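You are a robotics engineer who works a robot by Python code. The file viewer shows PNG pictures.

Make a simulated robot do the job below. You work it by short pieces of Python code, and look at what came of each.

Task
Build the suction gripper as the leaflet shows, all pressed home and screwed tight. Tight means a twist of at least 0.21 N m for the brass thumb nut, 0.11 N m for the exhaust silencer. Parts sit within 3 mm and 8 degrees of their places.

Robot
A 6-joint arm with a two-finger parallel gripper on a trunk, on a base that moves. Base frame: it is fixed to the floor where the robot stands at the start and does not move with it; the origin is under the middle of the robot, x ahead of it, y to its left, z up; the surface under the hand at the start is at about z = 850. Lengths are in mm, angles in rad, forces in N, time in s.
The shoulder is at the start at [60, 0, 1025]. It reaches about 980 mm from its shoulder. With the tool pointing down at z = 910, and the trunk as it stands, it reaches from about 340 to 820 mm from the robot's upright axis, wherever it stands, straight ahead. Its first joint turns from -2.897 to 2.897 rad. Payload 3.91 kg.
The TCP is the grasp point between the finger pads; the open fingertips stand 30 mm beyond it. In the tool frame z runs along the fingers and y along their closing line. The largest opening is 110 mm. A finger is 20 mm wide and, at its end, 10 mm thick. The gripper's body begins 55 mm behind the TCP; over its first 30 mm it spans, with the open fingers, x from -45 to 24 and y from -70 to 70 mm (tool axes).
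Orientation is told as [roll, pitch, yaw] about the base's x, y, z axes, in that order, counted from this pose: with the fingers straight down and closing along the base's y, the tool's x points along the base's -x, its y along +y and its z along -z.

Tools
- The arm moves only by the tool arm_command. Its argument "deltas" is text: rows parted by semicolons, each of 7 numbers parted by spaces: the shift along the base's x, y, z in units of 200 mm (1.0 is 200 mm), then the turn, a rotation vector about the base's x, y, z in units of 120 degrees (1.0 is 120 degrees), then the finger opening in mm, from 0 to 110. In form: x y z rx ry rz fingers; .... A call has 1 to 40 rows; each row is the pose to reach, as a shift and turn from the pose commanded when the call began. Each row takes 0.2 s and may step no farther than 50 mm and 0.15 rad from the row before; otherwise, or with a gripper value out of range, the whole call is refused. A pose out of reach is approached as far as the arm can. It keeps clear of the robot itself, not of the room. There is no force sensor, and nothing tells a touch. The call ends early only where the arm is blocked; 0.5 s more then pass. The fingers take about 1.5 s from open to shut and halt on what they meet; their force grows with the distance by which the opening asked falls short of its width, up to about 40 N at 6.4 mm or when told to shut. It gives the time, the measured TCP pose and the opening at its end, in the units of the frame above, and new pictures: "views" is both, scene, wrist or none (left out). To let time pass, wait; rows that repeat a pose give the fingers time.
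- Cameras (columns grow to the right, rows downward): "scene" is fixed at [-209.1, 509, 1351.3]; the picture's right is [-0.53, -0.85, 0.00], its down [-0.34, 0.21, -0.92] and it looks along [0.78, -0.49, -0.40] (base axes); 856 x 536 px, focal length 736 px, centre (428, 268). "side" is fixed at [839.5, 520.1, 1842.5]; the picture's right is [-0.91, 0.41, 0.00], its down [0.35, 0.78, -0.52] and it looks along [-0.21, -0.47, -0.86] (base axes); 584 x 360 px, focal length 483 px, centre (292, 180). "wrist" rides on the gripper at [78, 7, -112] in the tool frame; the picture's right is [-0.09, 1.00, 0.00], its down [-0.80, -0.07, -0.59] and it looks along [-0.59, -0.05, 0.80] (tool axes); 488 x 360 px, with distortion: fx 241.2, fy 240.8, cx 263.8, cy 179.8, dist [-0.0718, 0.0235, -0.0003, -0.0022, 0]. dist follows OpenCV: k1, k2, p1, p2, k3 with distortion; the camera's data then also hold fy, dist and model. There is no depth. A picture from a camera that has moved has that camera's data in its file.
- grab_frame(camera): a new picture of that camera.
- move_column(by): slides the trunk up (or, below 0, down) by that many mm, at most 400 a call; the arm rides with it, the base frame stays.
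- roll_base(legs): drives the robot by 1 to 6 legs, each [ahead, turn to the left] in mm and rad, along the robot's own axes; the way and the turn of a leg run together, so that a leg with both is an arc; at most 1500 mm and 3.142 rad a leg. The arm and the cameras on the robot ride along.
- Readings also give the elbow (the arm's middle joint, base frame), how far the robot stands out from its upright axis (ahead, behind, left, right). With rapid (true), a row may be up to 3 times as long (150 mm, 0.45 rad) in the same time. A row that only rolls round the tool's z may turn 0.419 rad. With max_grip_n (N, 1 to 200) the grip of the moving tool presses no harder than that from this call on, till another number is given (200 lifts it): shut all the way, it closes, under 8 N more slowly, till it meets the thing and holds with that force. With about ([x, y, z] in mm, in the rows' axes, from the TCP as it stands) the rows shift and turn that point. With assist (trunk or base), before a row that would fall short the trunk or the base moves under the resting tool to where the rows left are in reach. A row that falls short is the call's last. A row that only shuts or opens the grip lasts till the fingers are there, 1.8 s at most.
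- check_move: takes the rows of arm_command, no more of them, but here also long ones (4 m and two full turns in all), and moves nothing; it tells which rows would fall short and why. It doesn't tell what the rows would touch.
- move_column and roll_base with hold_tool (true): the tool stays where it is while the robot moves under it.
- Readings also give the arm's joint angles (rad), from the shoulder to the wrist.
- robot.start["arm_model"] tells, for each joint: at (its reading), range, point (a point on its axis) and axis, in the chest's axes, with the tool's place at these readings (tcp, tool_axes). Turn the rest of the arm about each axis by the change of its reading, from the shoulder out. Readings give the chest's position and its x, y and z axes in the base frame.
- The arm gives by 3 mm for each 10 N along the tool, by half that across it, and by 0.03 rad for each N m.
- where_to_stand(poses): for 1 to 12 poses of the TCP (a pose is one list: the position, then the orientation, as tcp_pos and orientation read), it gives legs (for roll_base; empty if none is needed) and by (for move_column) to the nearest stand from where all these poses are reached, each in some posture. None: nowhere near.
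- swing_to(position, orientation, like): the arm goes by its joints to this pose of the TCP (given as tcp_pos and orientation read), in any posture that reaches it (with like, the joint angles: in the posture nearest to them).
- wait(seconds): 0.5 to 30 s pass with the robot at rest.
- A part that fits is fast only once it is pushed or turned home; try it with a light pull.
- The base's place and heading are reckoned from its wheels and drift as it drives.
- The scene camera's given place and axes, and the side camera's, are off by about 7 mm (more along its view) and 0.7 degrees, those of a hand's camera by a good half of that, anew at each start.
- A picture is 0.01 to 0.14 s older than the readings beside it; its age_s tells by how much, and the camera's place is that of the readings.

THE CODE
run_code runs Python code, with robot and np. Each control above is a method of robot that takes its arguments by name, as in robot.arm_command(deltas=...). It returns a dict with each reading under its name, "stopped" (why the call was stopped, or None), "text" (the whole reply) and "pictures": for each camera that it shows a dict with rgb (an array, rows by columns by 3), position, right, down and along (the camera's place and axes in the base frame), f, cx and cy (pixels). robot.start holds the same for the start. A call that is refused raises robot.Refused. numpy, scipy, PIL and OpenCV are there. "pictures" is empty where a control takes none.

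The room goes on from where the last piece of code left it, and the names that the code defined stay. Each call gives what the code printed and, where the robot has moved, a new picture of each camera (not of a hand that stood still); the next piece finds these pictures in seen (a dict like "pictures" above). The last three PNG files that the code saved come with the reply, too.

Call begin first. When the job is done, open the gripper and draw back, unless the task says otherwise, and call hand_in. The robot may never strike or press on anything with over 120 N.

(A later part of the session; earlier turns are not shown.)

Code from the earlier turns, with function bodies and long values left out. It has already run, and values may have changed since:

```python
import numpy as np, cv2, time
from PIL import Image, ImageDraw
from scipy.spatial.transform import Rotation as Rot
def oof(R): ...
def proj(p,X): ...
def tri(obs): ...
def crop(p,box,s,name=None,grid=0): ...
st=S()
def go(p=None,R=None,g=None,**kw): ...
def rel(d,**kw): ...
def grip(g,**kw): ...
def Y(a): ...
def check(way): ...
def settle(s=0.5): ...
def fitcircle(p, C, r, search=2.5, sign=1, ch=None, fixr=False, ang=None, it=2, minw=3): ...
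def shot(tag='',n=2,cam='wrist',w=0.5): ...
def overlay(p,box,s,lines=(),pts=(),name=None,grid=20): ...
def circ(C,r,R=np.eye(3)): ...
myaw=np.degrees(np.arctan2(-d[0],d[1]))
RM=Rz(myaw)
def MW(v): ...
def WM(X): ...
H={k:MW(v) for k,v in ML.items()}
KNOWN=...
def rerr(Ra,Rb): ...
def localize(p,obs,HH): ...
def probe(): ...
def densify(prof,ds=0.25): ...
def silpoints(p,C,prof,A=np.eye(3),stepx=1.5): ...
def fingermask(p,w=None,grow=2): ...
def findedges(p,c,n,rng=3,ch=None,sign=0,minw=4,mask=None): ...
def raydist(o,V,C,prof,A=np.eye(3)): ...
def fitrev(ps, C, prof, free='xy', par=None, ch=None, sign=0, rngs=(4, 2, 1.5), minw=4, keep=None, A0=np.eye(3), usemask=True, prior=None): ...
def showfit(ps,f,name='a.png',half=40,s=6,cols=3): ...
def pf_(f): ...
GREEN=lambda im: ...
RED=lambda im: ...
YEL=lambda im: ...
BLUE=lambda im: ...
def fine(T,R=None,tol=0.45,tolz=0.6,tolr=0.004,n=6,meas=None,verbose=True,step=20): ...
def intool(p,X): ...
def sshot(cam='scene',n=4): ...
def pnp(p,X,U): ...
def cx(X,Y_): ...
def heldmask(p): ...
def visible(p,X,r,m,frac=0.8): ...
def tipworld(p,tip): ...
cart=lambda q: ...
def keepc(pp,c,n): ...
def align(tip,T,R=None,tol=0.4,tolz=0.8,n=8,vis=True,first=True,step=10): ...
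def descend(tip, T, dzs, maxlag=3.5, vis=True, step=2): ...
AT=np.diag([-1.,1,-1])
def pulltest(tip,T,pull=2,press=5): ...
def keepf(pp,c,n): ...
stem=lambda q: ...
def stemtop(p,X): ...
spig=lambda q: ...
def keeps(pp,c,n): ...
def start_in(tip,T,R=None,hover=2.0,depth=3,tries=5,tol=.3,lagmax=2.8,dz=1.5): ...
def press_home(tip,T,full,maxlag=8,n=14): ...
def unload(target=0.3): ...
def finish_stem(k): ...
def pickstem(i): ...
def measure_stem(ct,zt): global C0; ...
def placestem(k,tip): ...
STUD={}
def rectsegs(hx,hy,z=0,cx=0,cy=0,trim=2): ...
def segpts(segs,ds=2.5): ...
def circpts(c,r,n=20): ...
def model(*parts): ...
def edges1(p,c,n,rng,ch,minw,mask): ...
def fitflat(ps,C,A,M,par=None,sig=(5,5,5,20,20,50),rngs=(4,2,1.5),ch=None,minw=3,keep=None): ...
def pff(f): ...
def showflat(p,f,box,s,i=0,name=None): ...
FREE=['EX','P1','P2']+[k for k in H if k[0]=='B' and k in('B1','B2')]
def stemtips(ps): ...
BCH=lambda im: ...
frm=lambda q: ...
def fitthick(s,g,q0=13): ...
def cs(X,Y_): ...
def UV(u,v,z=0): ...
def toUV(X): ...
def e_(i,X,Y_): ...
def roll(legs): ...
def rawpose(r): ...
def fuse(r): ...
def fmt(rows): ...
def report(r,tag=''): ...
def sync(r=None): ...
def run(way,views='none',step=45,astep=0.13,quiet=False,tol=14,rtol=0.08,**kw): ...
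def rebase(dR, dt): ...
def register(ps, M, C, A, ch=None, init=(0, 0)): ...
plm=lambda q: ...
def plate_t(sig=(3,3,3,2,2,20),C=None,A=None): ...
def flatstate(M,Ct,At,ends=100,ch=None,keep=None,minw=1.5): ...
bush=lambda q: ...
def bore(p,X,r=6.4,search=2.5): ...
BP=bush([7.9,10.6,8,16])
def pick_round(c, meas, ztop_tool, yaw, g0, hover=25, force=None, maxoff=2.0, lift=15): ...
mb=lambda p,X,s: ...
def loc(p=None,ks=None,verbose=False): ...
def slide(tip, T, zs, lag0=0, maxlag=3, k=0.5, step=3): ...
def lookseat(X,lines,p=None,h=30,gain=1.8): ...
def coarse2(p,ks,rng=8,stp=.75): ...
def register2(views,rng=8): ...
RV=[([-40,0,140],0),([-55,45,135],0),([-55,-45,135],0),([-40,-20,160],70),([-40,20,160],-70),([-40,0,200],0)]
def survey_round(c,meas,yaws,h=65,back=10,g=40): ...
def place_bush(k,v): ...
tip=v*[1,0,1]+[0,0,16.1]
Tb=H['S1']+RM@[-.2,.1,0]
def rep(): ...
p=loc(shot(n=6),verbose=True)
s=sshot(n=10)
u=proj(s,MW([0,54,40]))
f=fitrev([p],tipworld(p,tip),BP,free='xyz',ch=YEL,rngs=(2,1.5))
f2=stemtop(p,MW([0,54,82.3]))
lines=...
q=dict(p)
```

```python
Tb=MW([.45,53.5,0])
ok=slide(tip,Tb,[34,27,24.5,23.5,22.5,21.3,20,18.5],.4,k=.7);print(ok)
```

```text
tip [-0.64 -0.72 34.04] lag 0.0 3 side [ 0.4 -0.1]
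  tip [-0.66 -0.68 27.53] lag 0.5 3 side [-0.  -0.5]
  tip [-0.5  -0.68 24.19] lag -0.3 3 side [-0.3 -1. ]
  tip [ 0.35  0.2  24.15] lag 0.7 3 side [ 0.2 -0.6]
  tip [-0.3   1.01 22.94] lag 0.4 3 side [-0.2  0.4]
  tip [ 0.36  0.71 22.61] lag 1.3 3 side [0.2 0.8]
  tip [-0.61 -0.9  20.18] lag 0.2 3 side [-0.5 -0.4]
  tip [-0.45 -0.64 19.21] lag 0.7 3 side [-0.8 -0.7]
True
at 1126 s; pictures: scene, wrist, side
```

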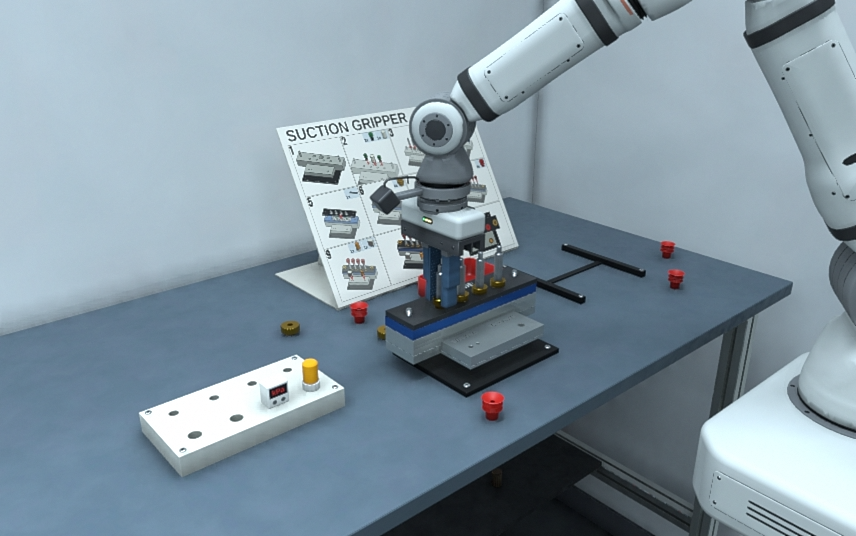

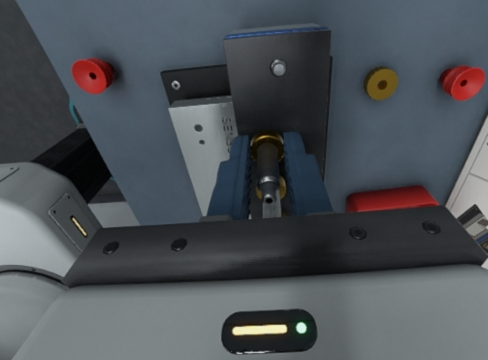

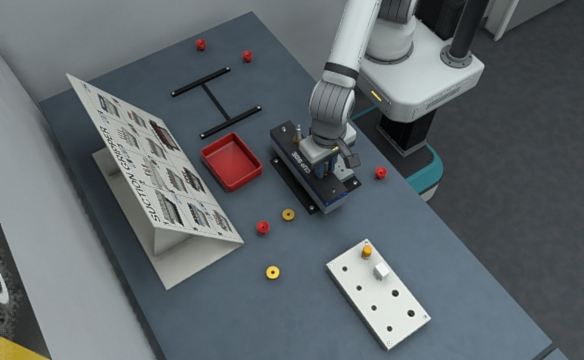

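```python
descend(tip,Tb,[2]*8,maxlag=7.4)
z=(tipworld(st.pic,tip)-Tb)[2];print('end z',z)
```

```text
tip rel [ 0.   -0.23 16.41] lag 0.3 read z 967.8 g 20.3 rot [2. 4. 1.]
  tip rel [ 0.33  0.07 15.28] lag 1.2 read z 967.1 g 20.3 rot [2. 4. 1.]
  tip rel [ 0.   -0.27 14.72] lag 2.6 read z 966.5 g 20.3 rot [4. 1. 1.]
  tip rel [-0.1  -0.34 14.21] lag 4.1 read z 965.7 g 20.3 rot [4. 1. 3.]
  tip rel [-0.13 -0.35 14.14] lag 6.0 read z 965.6 g 20.3 rot [ 6. -0.  2.]
  tip rel [-0.1  -0.25 14.22] lag 8.1 read z 965.6 g 20.3 rot [ 6. -3.  3.]
end z 14.221644616924664
at 1132 s; pictures: scene, wrist, side
```

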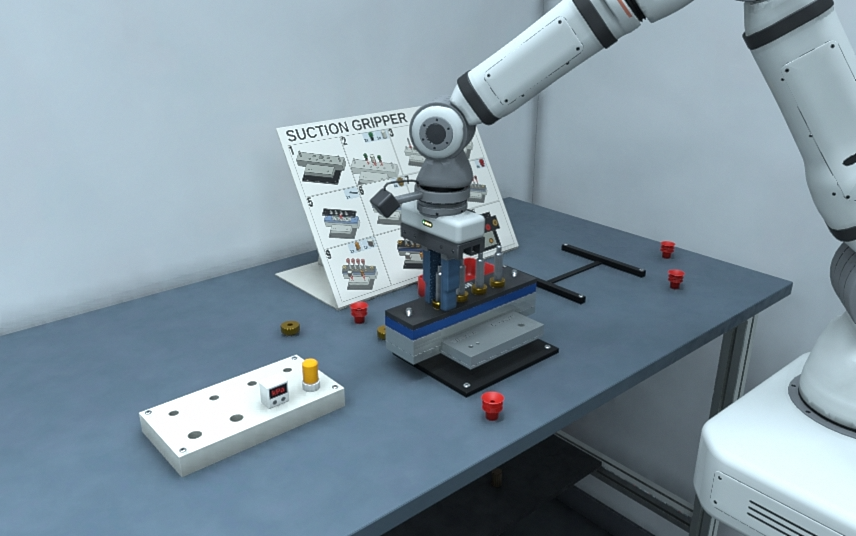

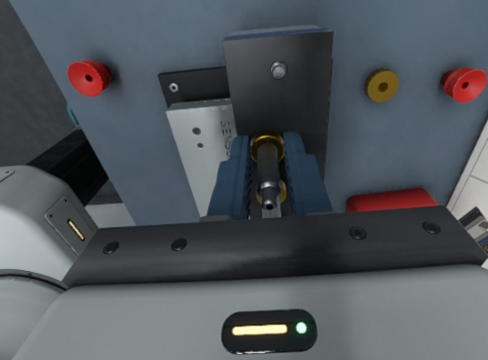

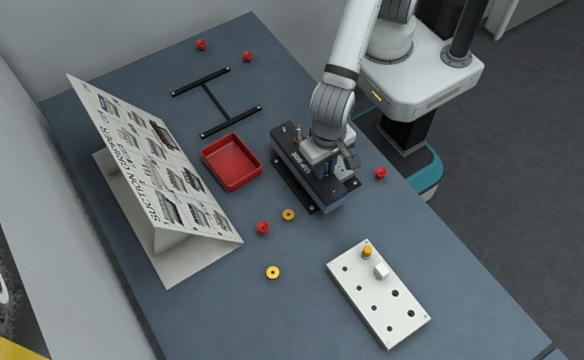

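```python
unload(.8);grip(28,quiet=True);st.held=None
rel([0,0,75],step=12,quiet=True);rel([0,0,25],quiet=True)
Rv=Rot.from_rotvec(RM[:,1]*np.radians(-35)).as_matrix()@Y(myaw)
print(oof(Rv))
go(MW([-62,0,150]),Y(myaw),40,quiet=True)
r=check([(MW([-62,0,85]),Rv,40)])
```

```text
[-0.   -0.61  0.15]
every row is in reach
at 1140 s; pictures: scene, wrist, side
```

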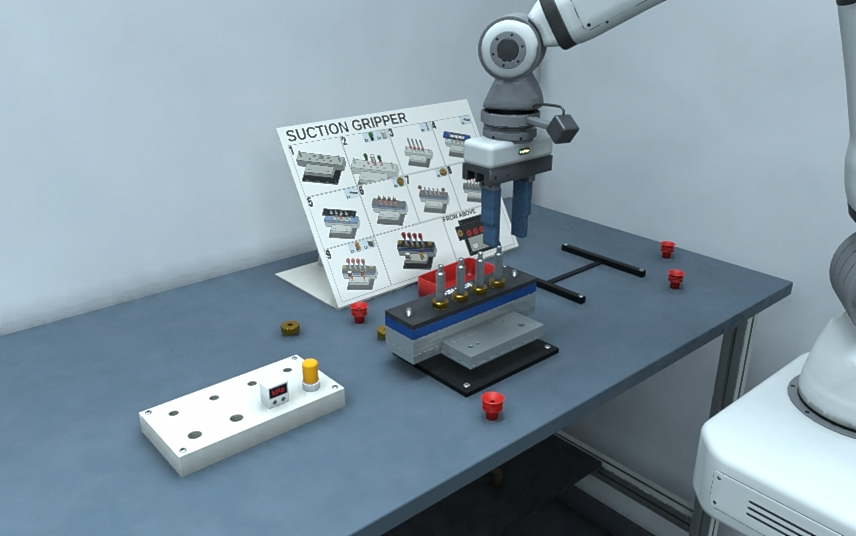

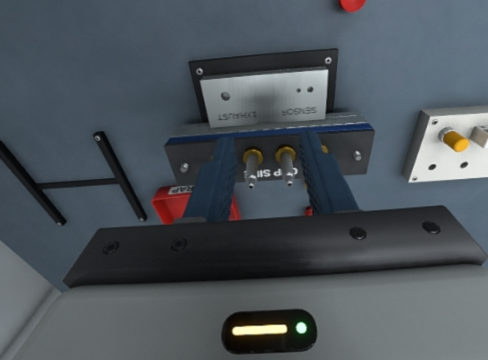

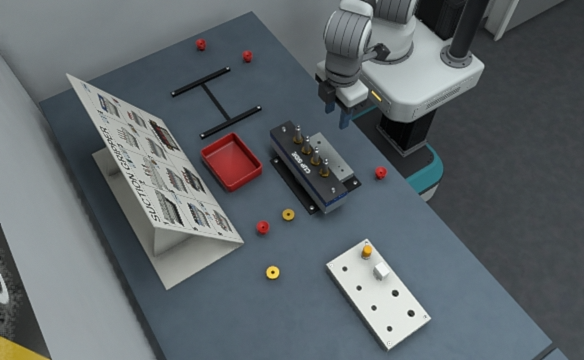

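```python
go(MW([-62,0,110]),Rv,110,quiet=True);go(MW([-62,0,85]),Rv,110,quiet=True,step=12)
p=loc(shot(n=6),verbose=True);pv=p
q=dict(p);q['rgb']=np.clip(p['rgb']*1.8,0,255).astype(np.uint8)
u=proj(p,MW([0,0,26]));print(u)
lines=[circ(H[k]+[0,0,z],10.6) for k in('S1','S2','S3','S4') for z in(22,30)]
box=(u[0]-105,u[1]-30,u[0]+105,u[1]+30)
Image.fromarray(np.vstack([np.array(crop(q,box,7))[::-1,::-1],np.array(overlay(q,box,7,lines,grid=0))[::-1,::-1]])).save('a.png')
s=sshot(n=12);u=proj(s,MW([0,0,30]));q=dict(s);q['rgb']=np.clip(s['rgb']*1.8,0,255).astype(np.uint8)
crop(q,(u[0]-50,u[1]-30,u[0]+50,u[1]+30),13,'b.png')
```

```text
loc ['EX', 'P1', 'P2'] [-0.58 -0.8  -0.75  0.36  0.13 -0.48] 0.3912312098910707
[268.04 133.67]
at 1143 s; pictures: scene, wrist, side, a.png, b.png
```

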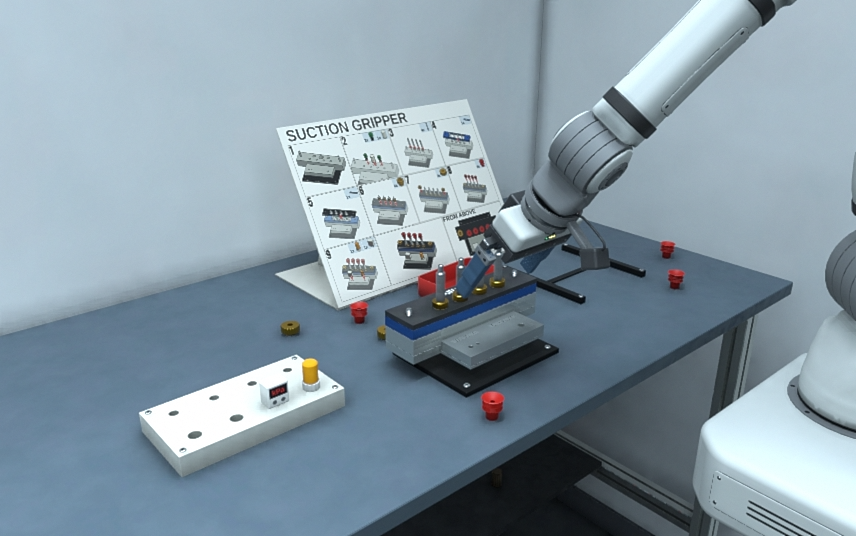

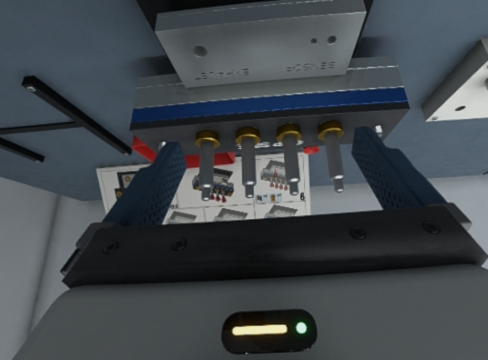

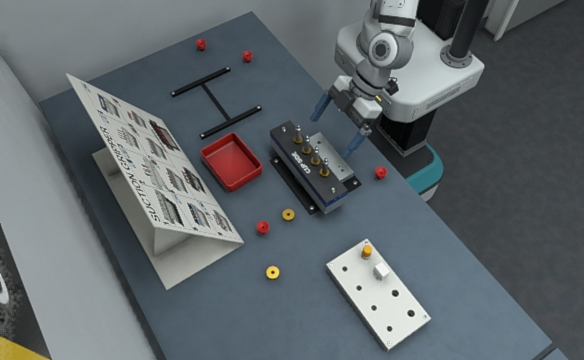

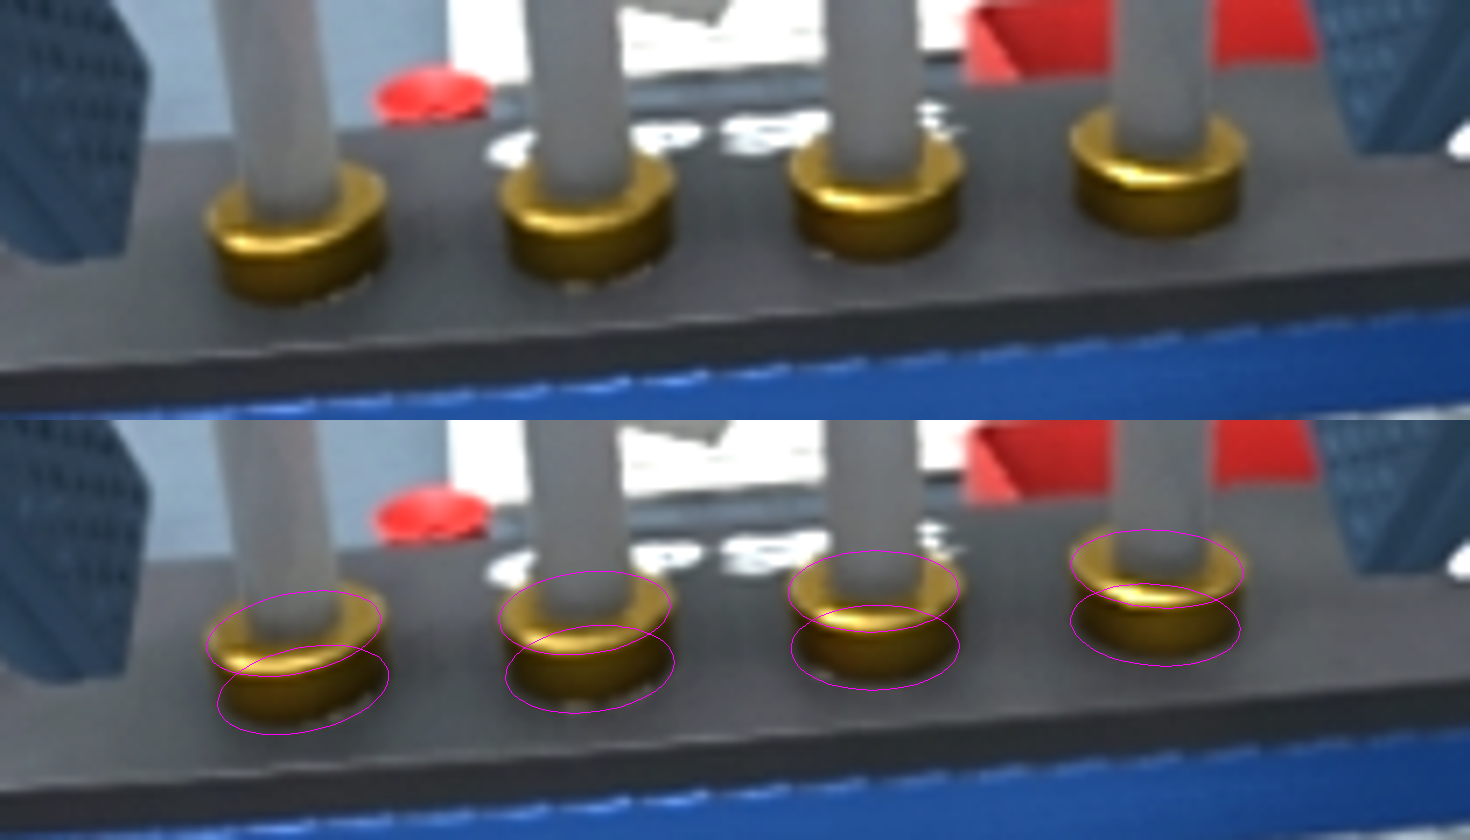

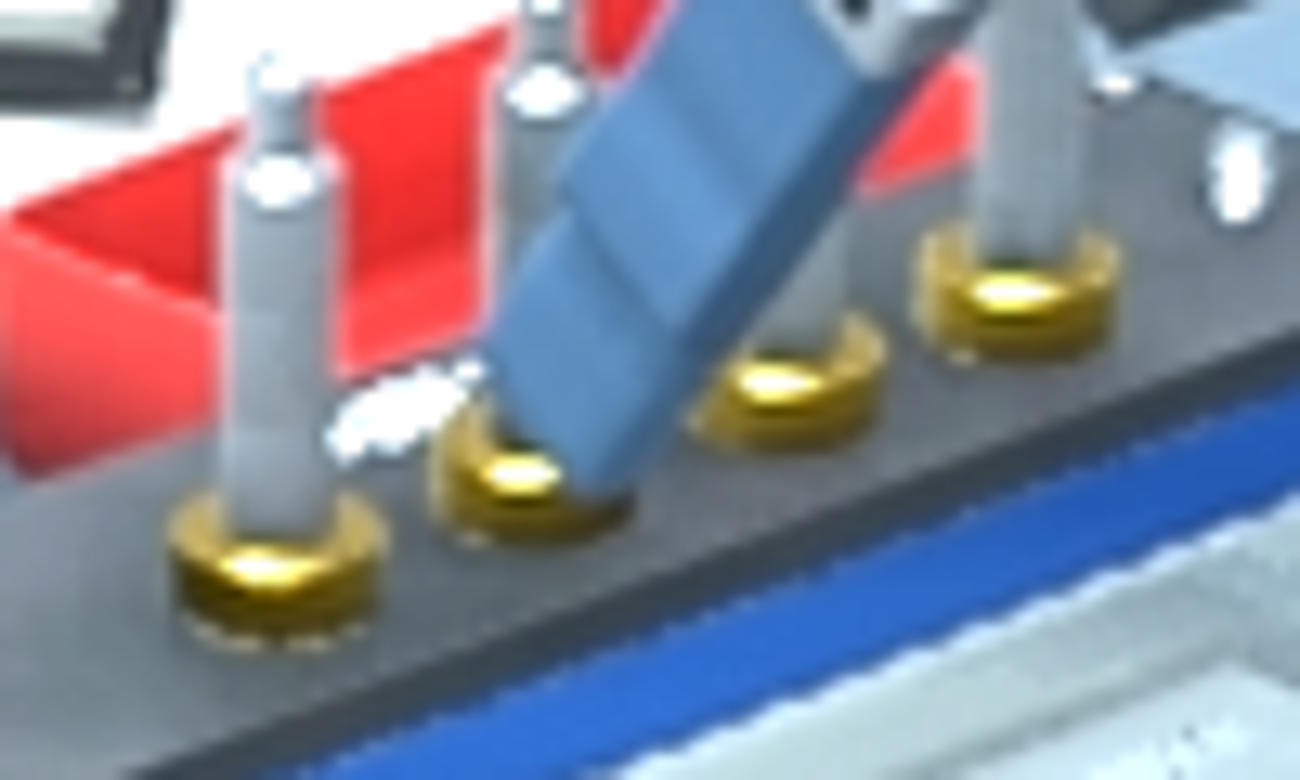

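```python
go(MW([-62,0,120]),Rv,110,quiet=True,step=15);go(MW([-70,0,170]),Y(myaw),110,quiet=True)
print(RV,FREE)
r=roll([[65,0]]);settle();sync()
ps=register2(RV)
```

```text
[([-40, 0, 140], 0), ([-55, 45, 135], 0), ([-55, -45, 135], 0), ([-40, -20, 160], 70), ([-40, 20, 160], -70), ([-40, 0, 200], 0)] ['EX', 'P1', 'P2', 'B1', 'B2']
t: 1147.4
tcp_pos: [474.8, -38.9, 1080.4]
orientation: [-0.004, -0.001, 0.151]
grip_width: 109.5
joint angles: [-0.696, -0.002, 0.0, 2.058, -0.003, 1.087, 0.693]
elbow: [244.8, -295.2, 1424.2]
trunk travel left (down, up): [-450.0, 160.0]
robot x, y, heading: [157.4, -333.1, 0.14]
stands out: [410.0, 260.0, 315.0, 263.0]
chest position: [159.5, -331.6, 1024.5]
chest axes: [[0.9897, 0.1433, -0.0002], [-0.1433, 0.9897, 0.0], [0.0002, 0.0001, 1.0]]
[1.75 0.25 0.  ] ['EX', 'P1', 'P2', 'B1', 'B2']
[1.   0.25 0.  ] ['EX', 'P1', 'P2', 'B1']
[1. 1. 0.] ['EX', 'P1', 'P2', 'B1', 'B2']
[1.75 1.   0.  ] ['EX', 'P2', 'B2']
[1. 1. 0.] ['EX', 'P1', 'P2', 'B1']
[2.5 1.  0. ] ['EX', 'P1', 'P2', 'B1', 'B2']
offset [ 1.47  0.66 -0.15  0.09] rms 0.26313994765591214
at 1163 s; pictures: scene, wrist, side
```

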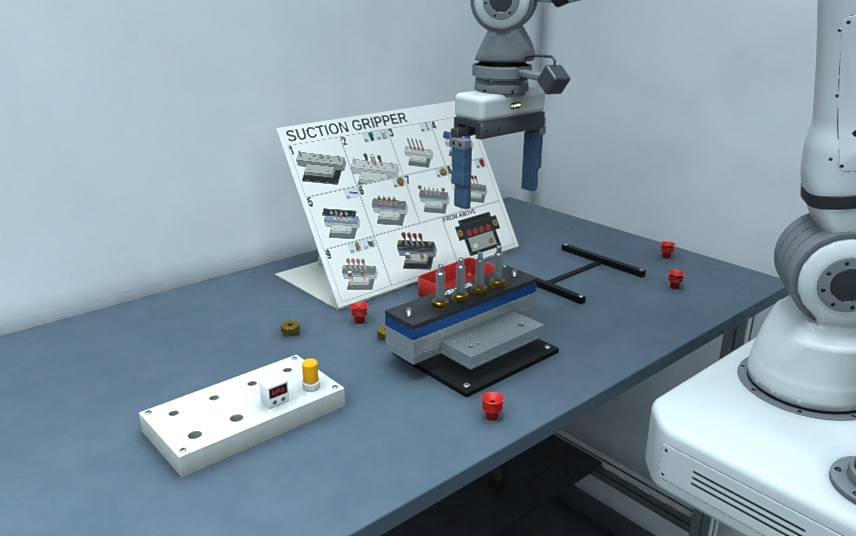

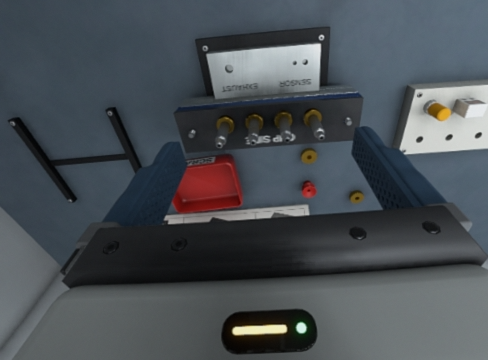

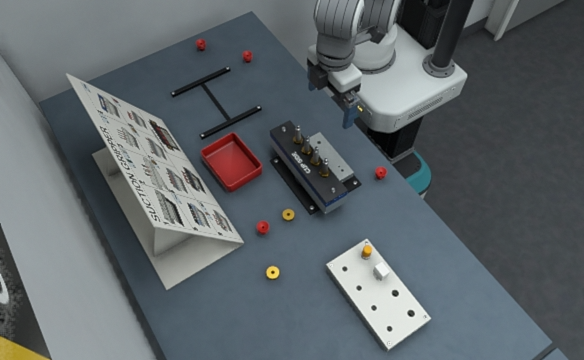

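```python
n2=np.array([724,172.8,865.]);n1=np.array([636.8,59.7,865.])
go([n2[0]-20,n2[1]+10,1090],Y(myaw-45),45,quiet=True)
pn=[]
for ya in(-45,-90,0):
    R=Y(myaw+ya);go(n2+[0,0,60]+R[:,0]*10,R,45,quiet=True,step=35);pn.append(shot(n=4))
ims=[]
for p in pn:
    u=proj(p,n2);ims.append(np.array(crop(p,(u[0]-30,u[1]-30,u[0]+30,u[1]+30),8)))
Image.fromarray(np.hstack(ims)).save('a.png')
print(st.last['joint angles'])
```

```text
[-0.632, 0.902, 0.0, 1.075, 0.002, 1.164, 0.627]
at 1173 s; pictures: scene, wrist, side, a.png
```

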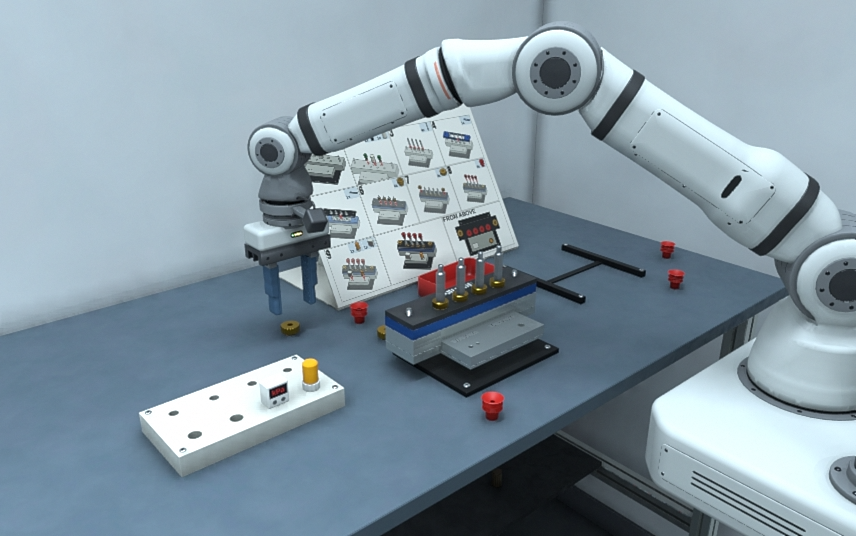

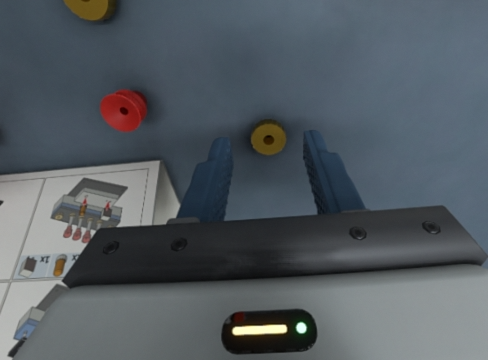

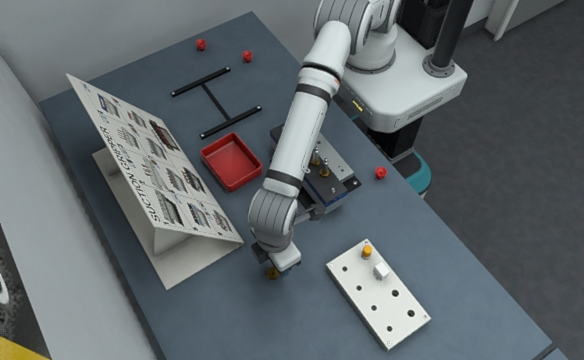

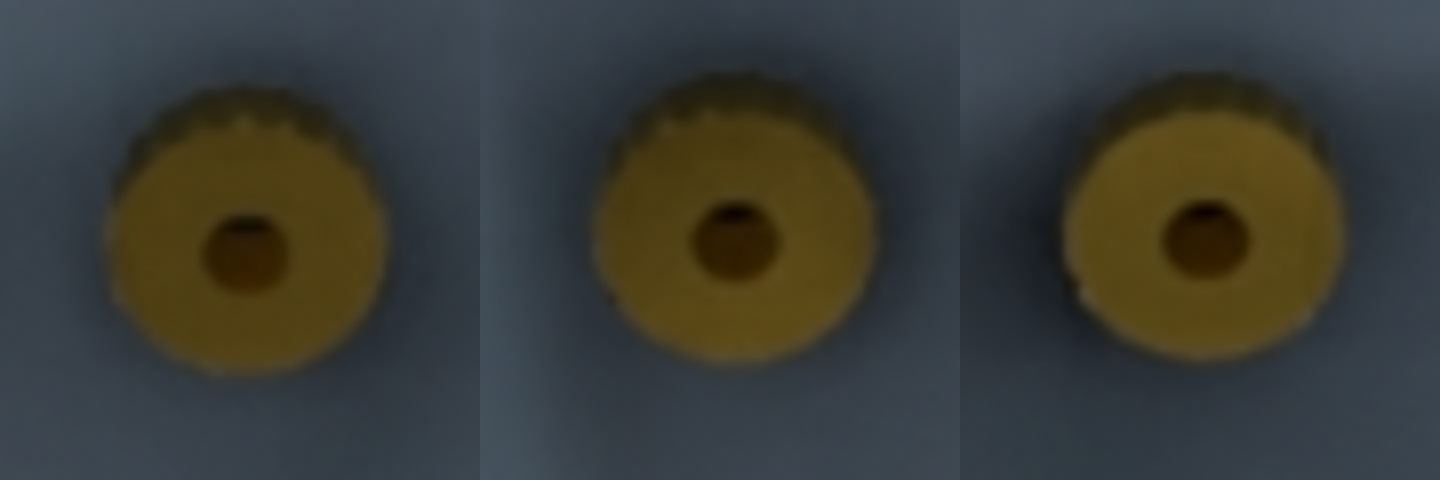

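```python
mn=lambda p,X,s:fitcircle(p,X,4.2,search=min(s,2.5),sign=1,minw=2,it=3)
obs=[]
for p in pn:
    f=mn(p,n2,3);print(f['C'],f['r'],f['inl']);obs.append((p,f['uv']))
X,e=tri(obs);print(X,e)
f=fitrev(pn,X,lambda q:[(q[0],-q[1]),(q[0],0)],free='',par=[13.4,12],ch=YEL,rngs=(3,2,1.5),minw=2);pf_(f)
showfit(pn,f,half=28,s=8)
s=sshot(n=12);u=proj(s,X);q=dict(s);q['rgb']=np.clip(s['rgb']*1.8,0,255).astype(np.uint8)
crop(q,(u[0]-20,u[1]-15,u[0]+20,u[1]+20),20,'b.png')
n2=X
```

```text
[724.73 172.29 865.  ] 4.230195244609228 1.0
[724.78 173.21 865.  ] 4.223324345860989 1.0
[724.1  172.81 865.  ] 4.247834591313866 1.0
[724.73 172.61 864.35] [0.54, 0.26, 0.37]
C [724.73 172.61 864.35] tilt [0. 0.] par [13.3   9.86] n 203 inl 0.66 med 0.26
at 1173 s; pictures: a.png, b.png
```

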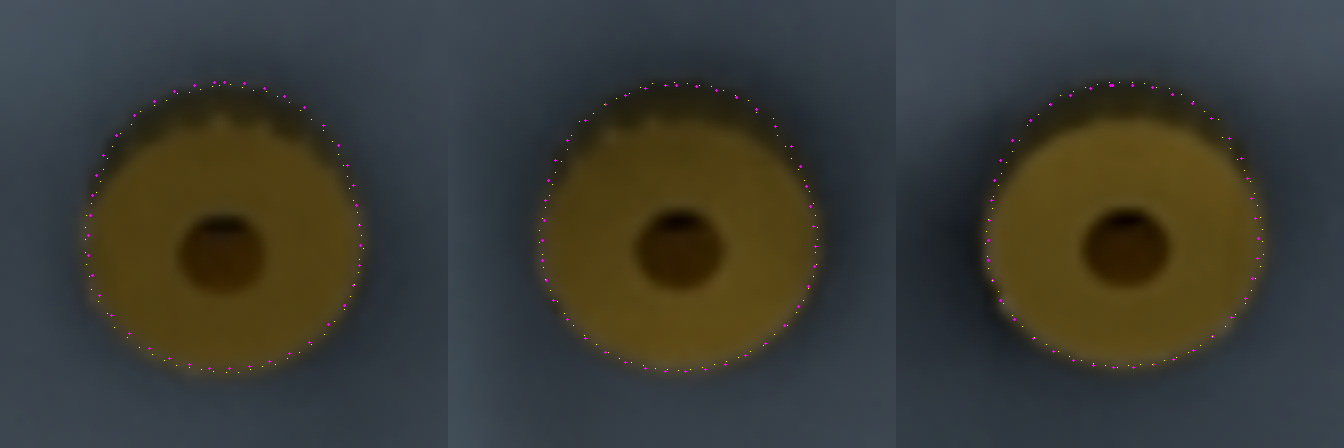

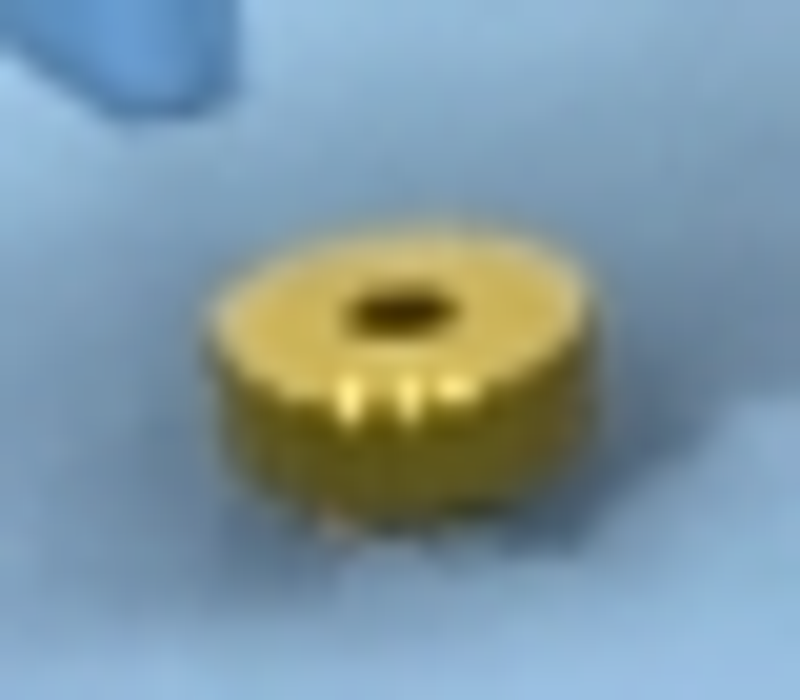

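```python
vn=pick_round(n2,mn,21,myaw,40,force=15)
print(st.last['text'])
p=shot(n=4);crop(p,(220,90,320,190),8,'a.png')
```

```text
fine 0 at [725.3  171.7  920.84] err [ 0.56 -0.91  0.49] rot [-0.2  3.8 -0.2]
seen [725.58 172.6  864.35] 4.25 1.0
fine 3 at [725.05 172.18 885.15] err [-0.53 -0.42 -0.2 ] rot [ 1.7 -4.   0.4]
in tool [-0.31  0.05 20.8 ] 4.32 1.0
gripped [ 0.29  0.03 20.73] 27.2 4.31
lifted [ 0.33  0.06 20.73] 27.2 4.23
t: 1187.8
tcp_pos: [725.2, 164.9, 900.5]
orientation: [0.0, 0.002, 0.149]
grip_width: 27.2
joint angles: [-0.623, 0.962, 0.0, 1.028, 0.0, 1.152, 0.618]
elbow: [472.3, -80.5, 1222.5]
trunk travel left (down, up): [-450.0, 160.0]
robot x, y, heading: [157.3, -333.2, 0.14]
stands out: [686.0, 260.0, 467.0, 263.0]
chest position: [159.3, -331.5, 1024.5]
chest axes: [[0.9897, 0.1433, -0.0002], [-0.1433, 0.9897, -0.0001], [0.0002, 0.0001, 1.0]]
at 1188 s; pictures: scene, wrist, side, a.png
```

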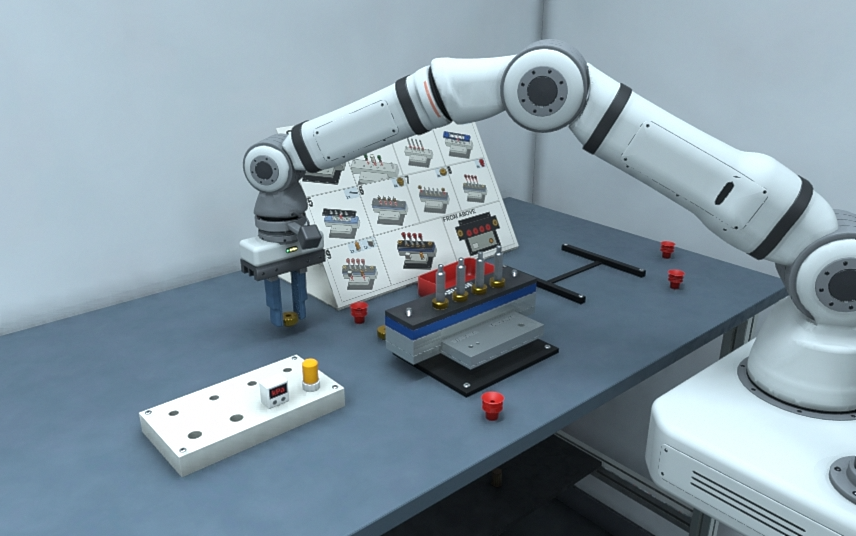

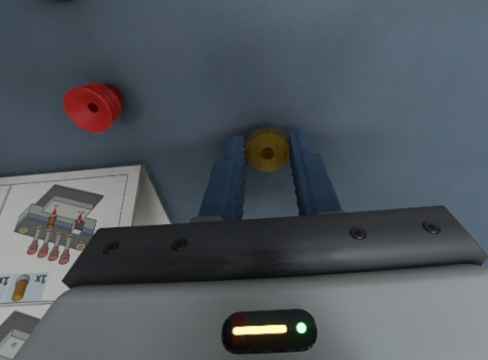

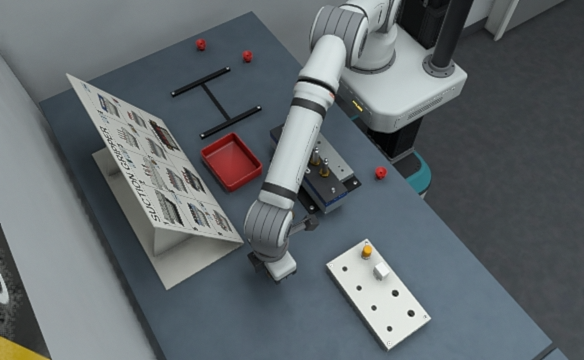

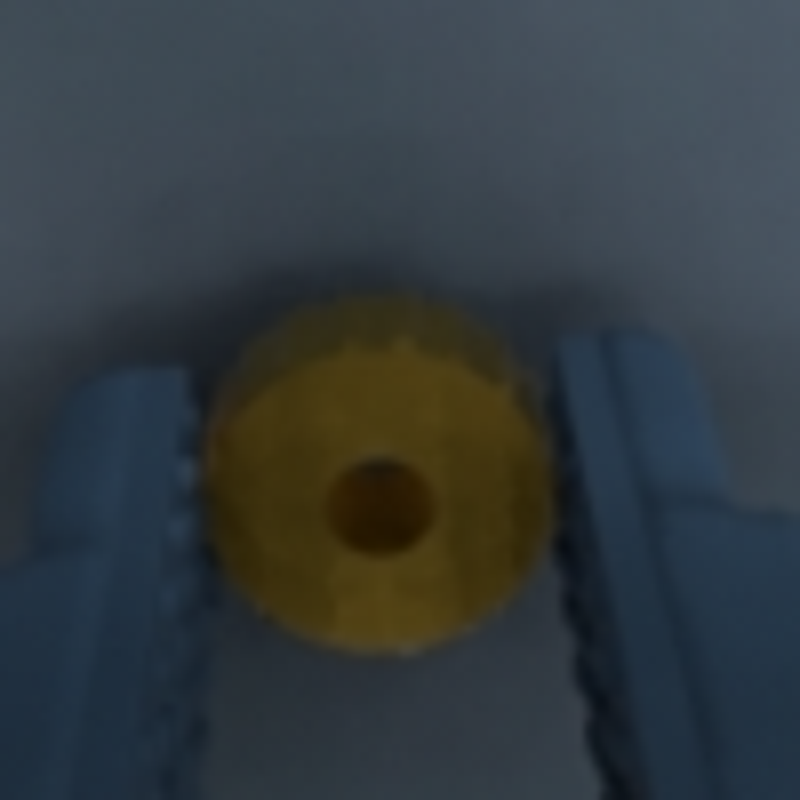

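```python
print({k:WM(x) for k,x in STUD.items()})
NP=[(13.5,0),(13.5,12)]
tip=vn+[0,0,12];st.held=(tip,AT,NP)
go([st.p[0],st.p[1],1040],quiet=True,step=25)
TS=STUD['L'].copy()
go(MW([10,112,128]),Y(myaw),quiet=True,step=30)
align(tip,TS+[0,0,45],Y(myaw),tol=.7,step=8)
p=loc(shot(n=4),verbose=True)
u=proj(p,TS);overlay(p,(u[0]-30,u[1]-25,u[0]+30,u[1]+35),13,[circ(TS,4),circ(TS-[0,0,8],4)],grid=0).save('a.png')
print(st.last['joint angles'])
```

```text
{'L': array([10.04, 99.96,  0.  ]), 'R': array([  10.16, -100.15,    0.  ])}
align 1 tip err [ 0.32  0.48 -0.  ] rot [-0.5  3.2  2.4]
loc ['EX', 'P1', 'P2'] [-0.17  0.1  -1.82  0.43 -0.06  0.74] 0.07343223636023823
[-0.747, 0.389, 0.0, 1.801, 0.003, 0.955, 0.74]
at 1197 s; pictures: scene, wrist, side, a.png
```

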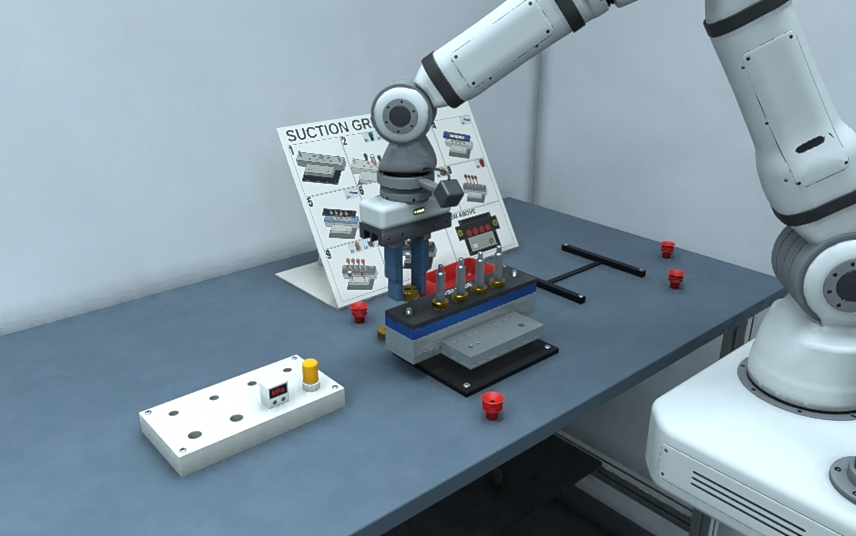

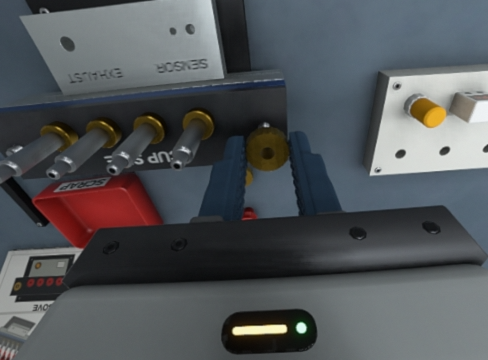

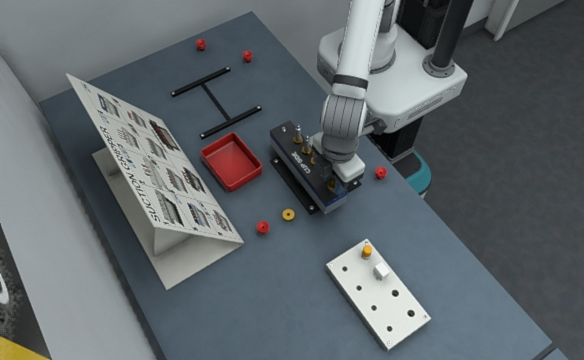

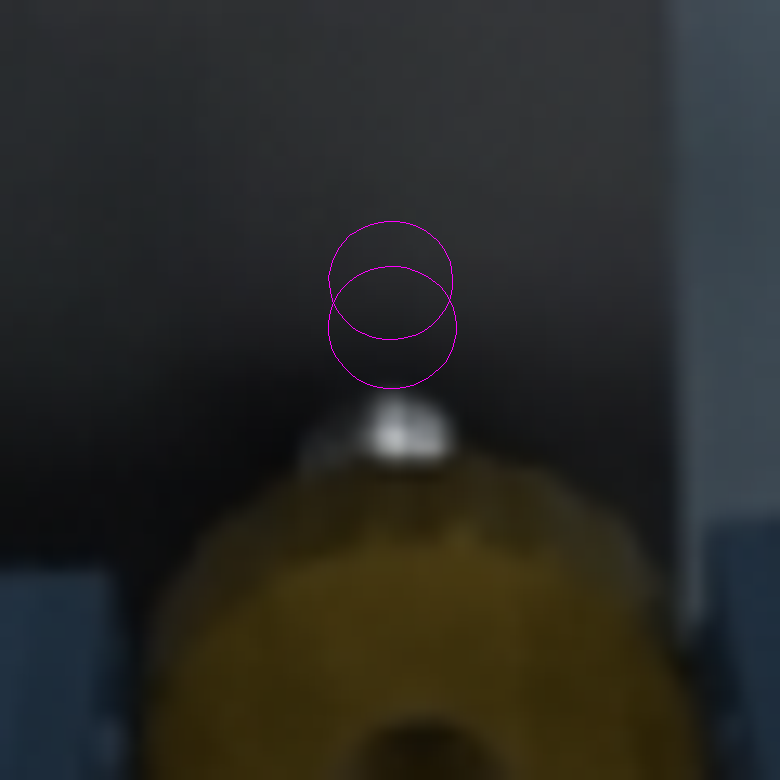

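```python
TS=STUD['L']+[0,0,30]
rel([0,0,28],step=10,quiet=True)
p=loc(shot(n=4),verbose=True)
f=fitcircle(p,TS,3.3,search=1.5,sign=-1,it=3);print(WM(f['C']),f['r'],f['inl'])
u=proj(p,TS);q=dict(p);q['rgb']=np.clip(p['rgb']*1.5,0,255).astype(np.uint8)
overlay(q,(u[0]-20,u[1]-20,u[0]+20,u[1]+20),18,[circ(TS,4),circ(TS-[0,0,8],4)],grid=0).save('a.png')
print(WM(tipworld(p,tip)))
```

```text
loc ['EX', 'P1', 'P2'] [ 0.26 -0.34 -0.57  0.31 -0.09  0.42] 0.0741537511017957
[ 9.8  99.41 30.  ] 2.9751761288760137 0.8125
[ 10.2  100.86  73.75]
at 1198 s; pictures: scene, wrist, side, a.png
```

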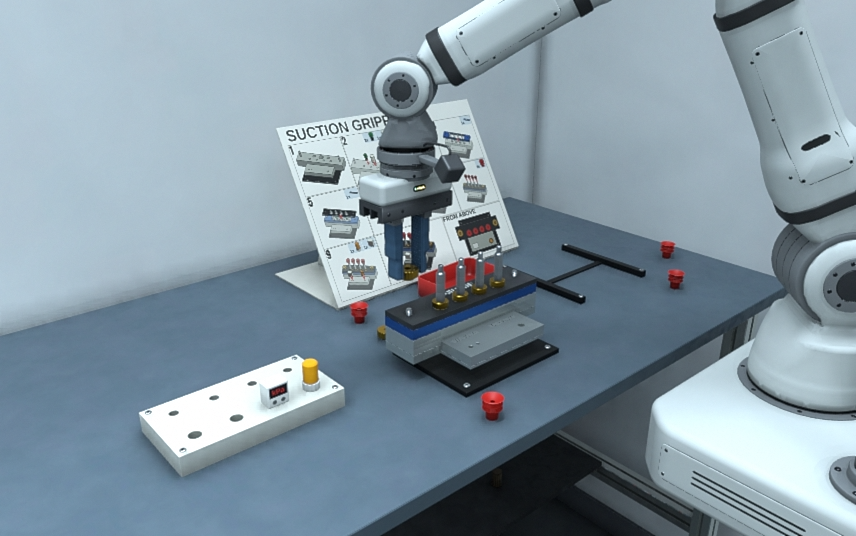

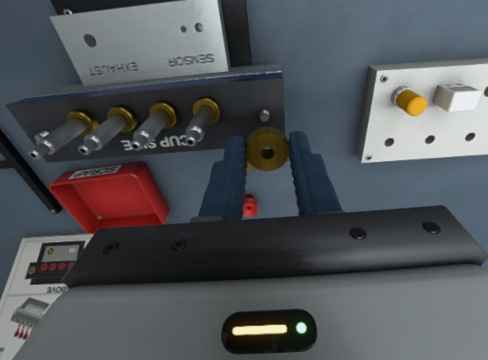

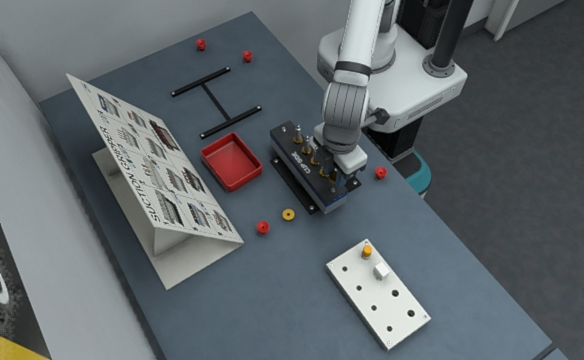

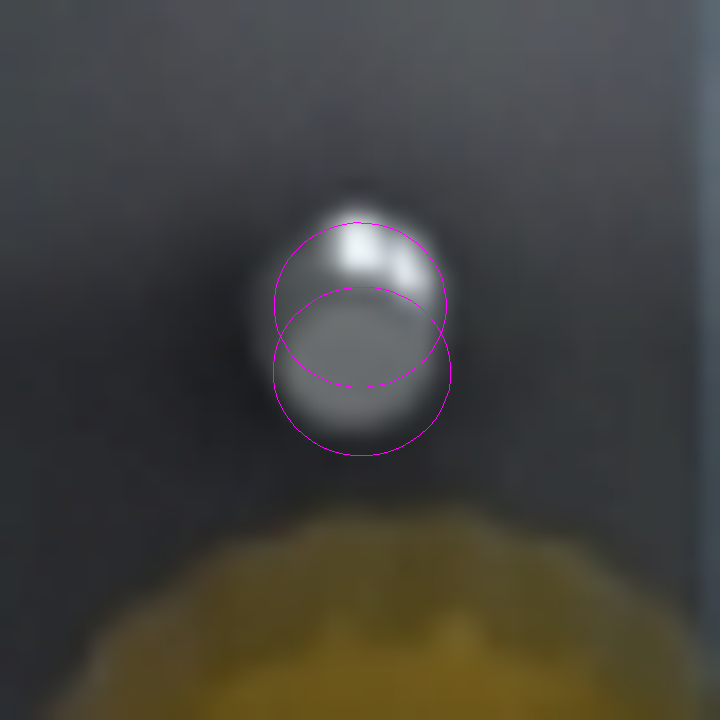

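```python
TS=MW([9.85,99.6,30])
align(tip,TS+[0,0,3],Y(myaw),tol=.35,step=8)
lag0=st.pic['t'][2]-st.p[2];print(lag0)
ok=slide(tip,TS,[1.5,0,-1.2,-2.4,-3.6,-4.8],lag0,maxlag=2.2);print(ok)
```

```text
align 3 tip err [0.2  0.11 0.54] rot [0.5 0.2 2.6]
0.5352424653938215
  tip [0.06 0.44 2.23] lag 0.7 3 side [0.1 0.5]
  tip [0.1  0.48 0.25] lag 0.3 3 side [0.1 0.7]
  tip [ 0.2  -0.21 -1.05] lag 0.2 3 side [0.2 0.2]
  tip [ 0.23 -0.24 -1.29] lag 1.1 3 side [0.3 0.2]
  tip [ 0.26 -0.23 -1.42] lag 2.2 3 side [0.4 0.1]
  tip [ 0.22 -0.21 -1.24] lag 3.6 3 side [ 0.4 -0. ]
False
at 1211 s; pictures: scene, wrist, side
```

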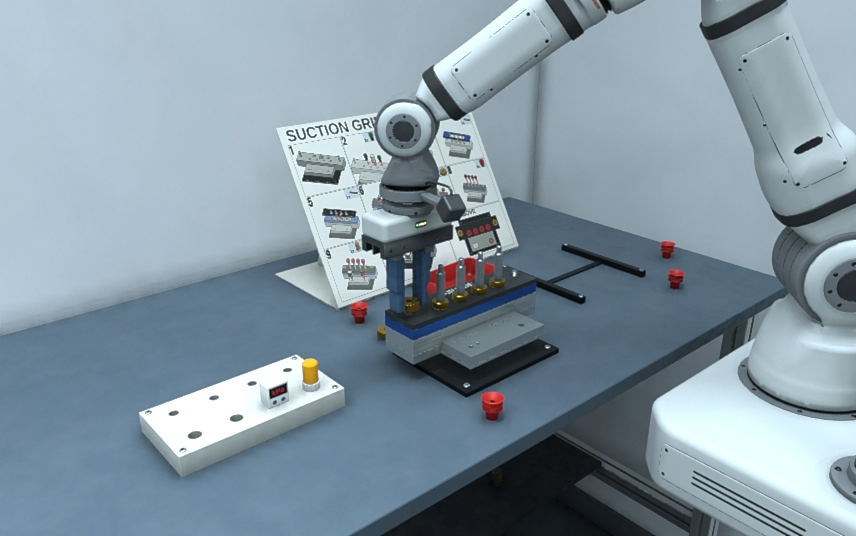

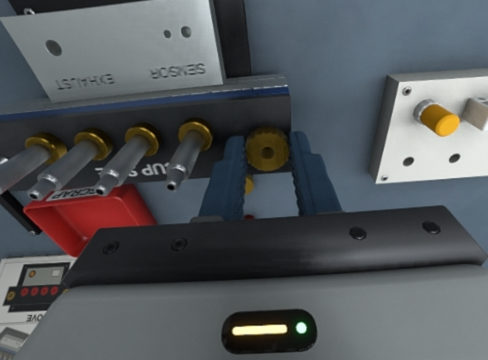

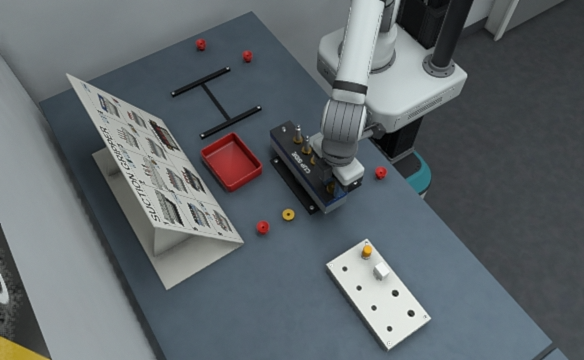

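```python
src='''
def spin(deg,dz=0,c=(0,0),g=None,astep=.14,**kw):
    # turn about the vertical through the tool point c; deg<0 is clockwise from above
    g=st.g if g is None else g
    nch=int(np.ceil(abs(deg)/165))
    for _ in range(nch):
        a=np.radians(deg/nch);n=max(1,int(np.ceil(abs(a)/astep)));C=st.p+st.R@[c[0],c[1],0];rows=[]
        for i in range(1,n+1):
            Q=Rot.from_rotvec([0,0,a*i/n]).as_matrix();rows.append((C+Q@(st.p-C)+[0,0,dz/nch*i/n],Q@st.R,g))
        r=robot.arm_command(deltas=fmt(rows),views='none',**kw);st.p,st.R,st.g=rows[-1];st.last=r
        extra=[l for l in r['text'].split('\\n') if l.split(':')[0] not in KNOWN]
        t,R=rawpose(r)
        if r['stopped'] or extra or np.linalg.norm(rerr(R,st.R))>.1:
            print(r['text']);sync();raise RuntimeError('spin stopped')
    return r
def q7(): return st.last['joint angles'][6]
def state(tip,T,tag='',n=1):
    p=shot(n=n);st.pic=p;t,R=p['t'],p['R'];e=RM.T@(t+R@tip-T)
    print(tag,'q7 %.2f'%q7(),'tip',e,'side',(RM.T@(t-st.p))[:2].round(1),'lag %.1f'%(t[2]-st.p[2]),'rot',(rerr(R,st.R)*1000).round(0),'g',st.last['grip_width']);return p,e
'''
open('h11.py','w').write(src);exec(src)
state(tip,TS,'start')
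rel([0,0,2.3],quiet=True);state(tip,TS,'eased')
for i in range(3):
    spin(66,c=vn);state(tip,TS,'back')
```

```text
start q7 0.75 tip [0.01 0.57 0.41] side [0.2 0.8] lag 5.7 rot [ 1. -4.  0.] g 27.0
eased q7 0.74 tip [-0.13  0.51 -0.16] side [0.2 0.8] lag 2.9 rot [-1. -1.  1.] g 27.0
back q7 -0.40 tip [ 0.23  0.66 -1.29] side [0.5 0.9] lag 1.7 rot [ 1. -3. -3.] g 27.4
back q7 -1.56 tip [-2.01  2.99 -0.89] side [-1.6  3.3] lag 2.1 rot [-3.  1.  6.] g 27.5
back q7 -2.70 tip [ 0.15  0.79 -0.72] side [0.3 1.2] lag 2.3 rot [-6. -6.  1.] g 27.1
at 1221 s; pictures: scene, wrist, side
```

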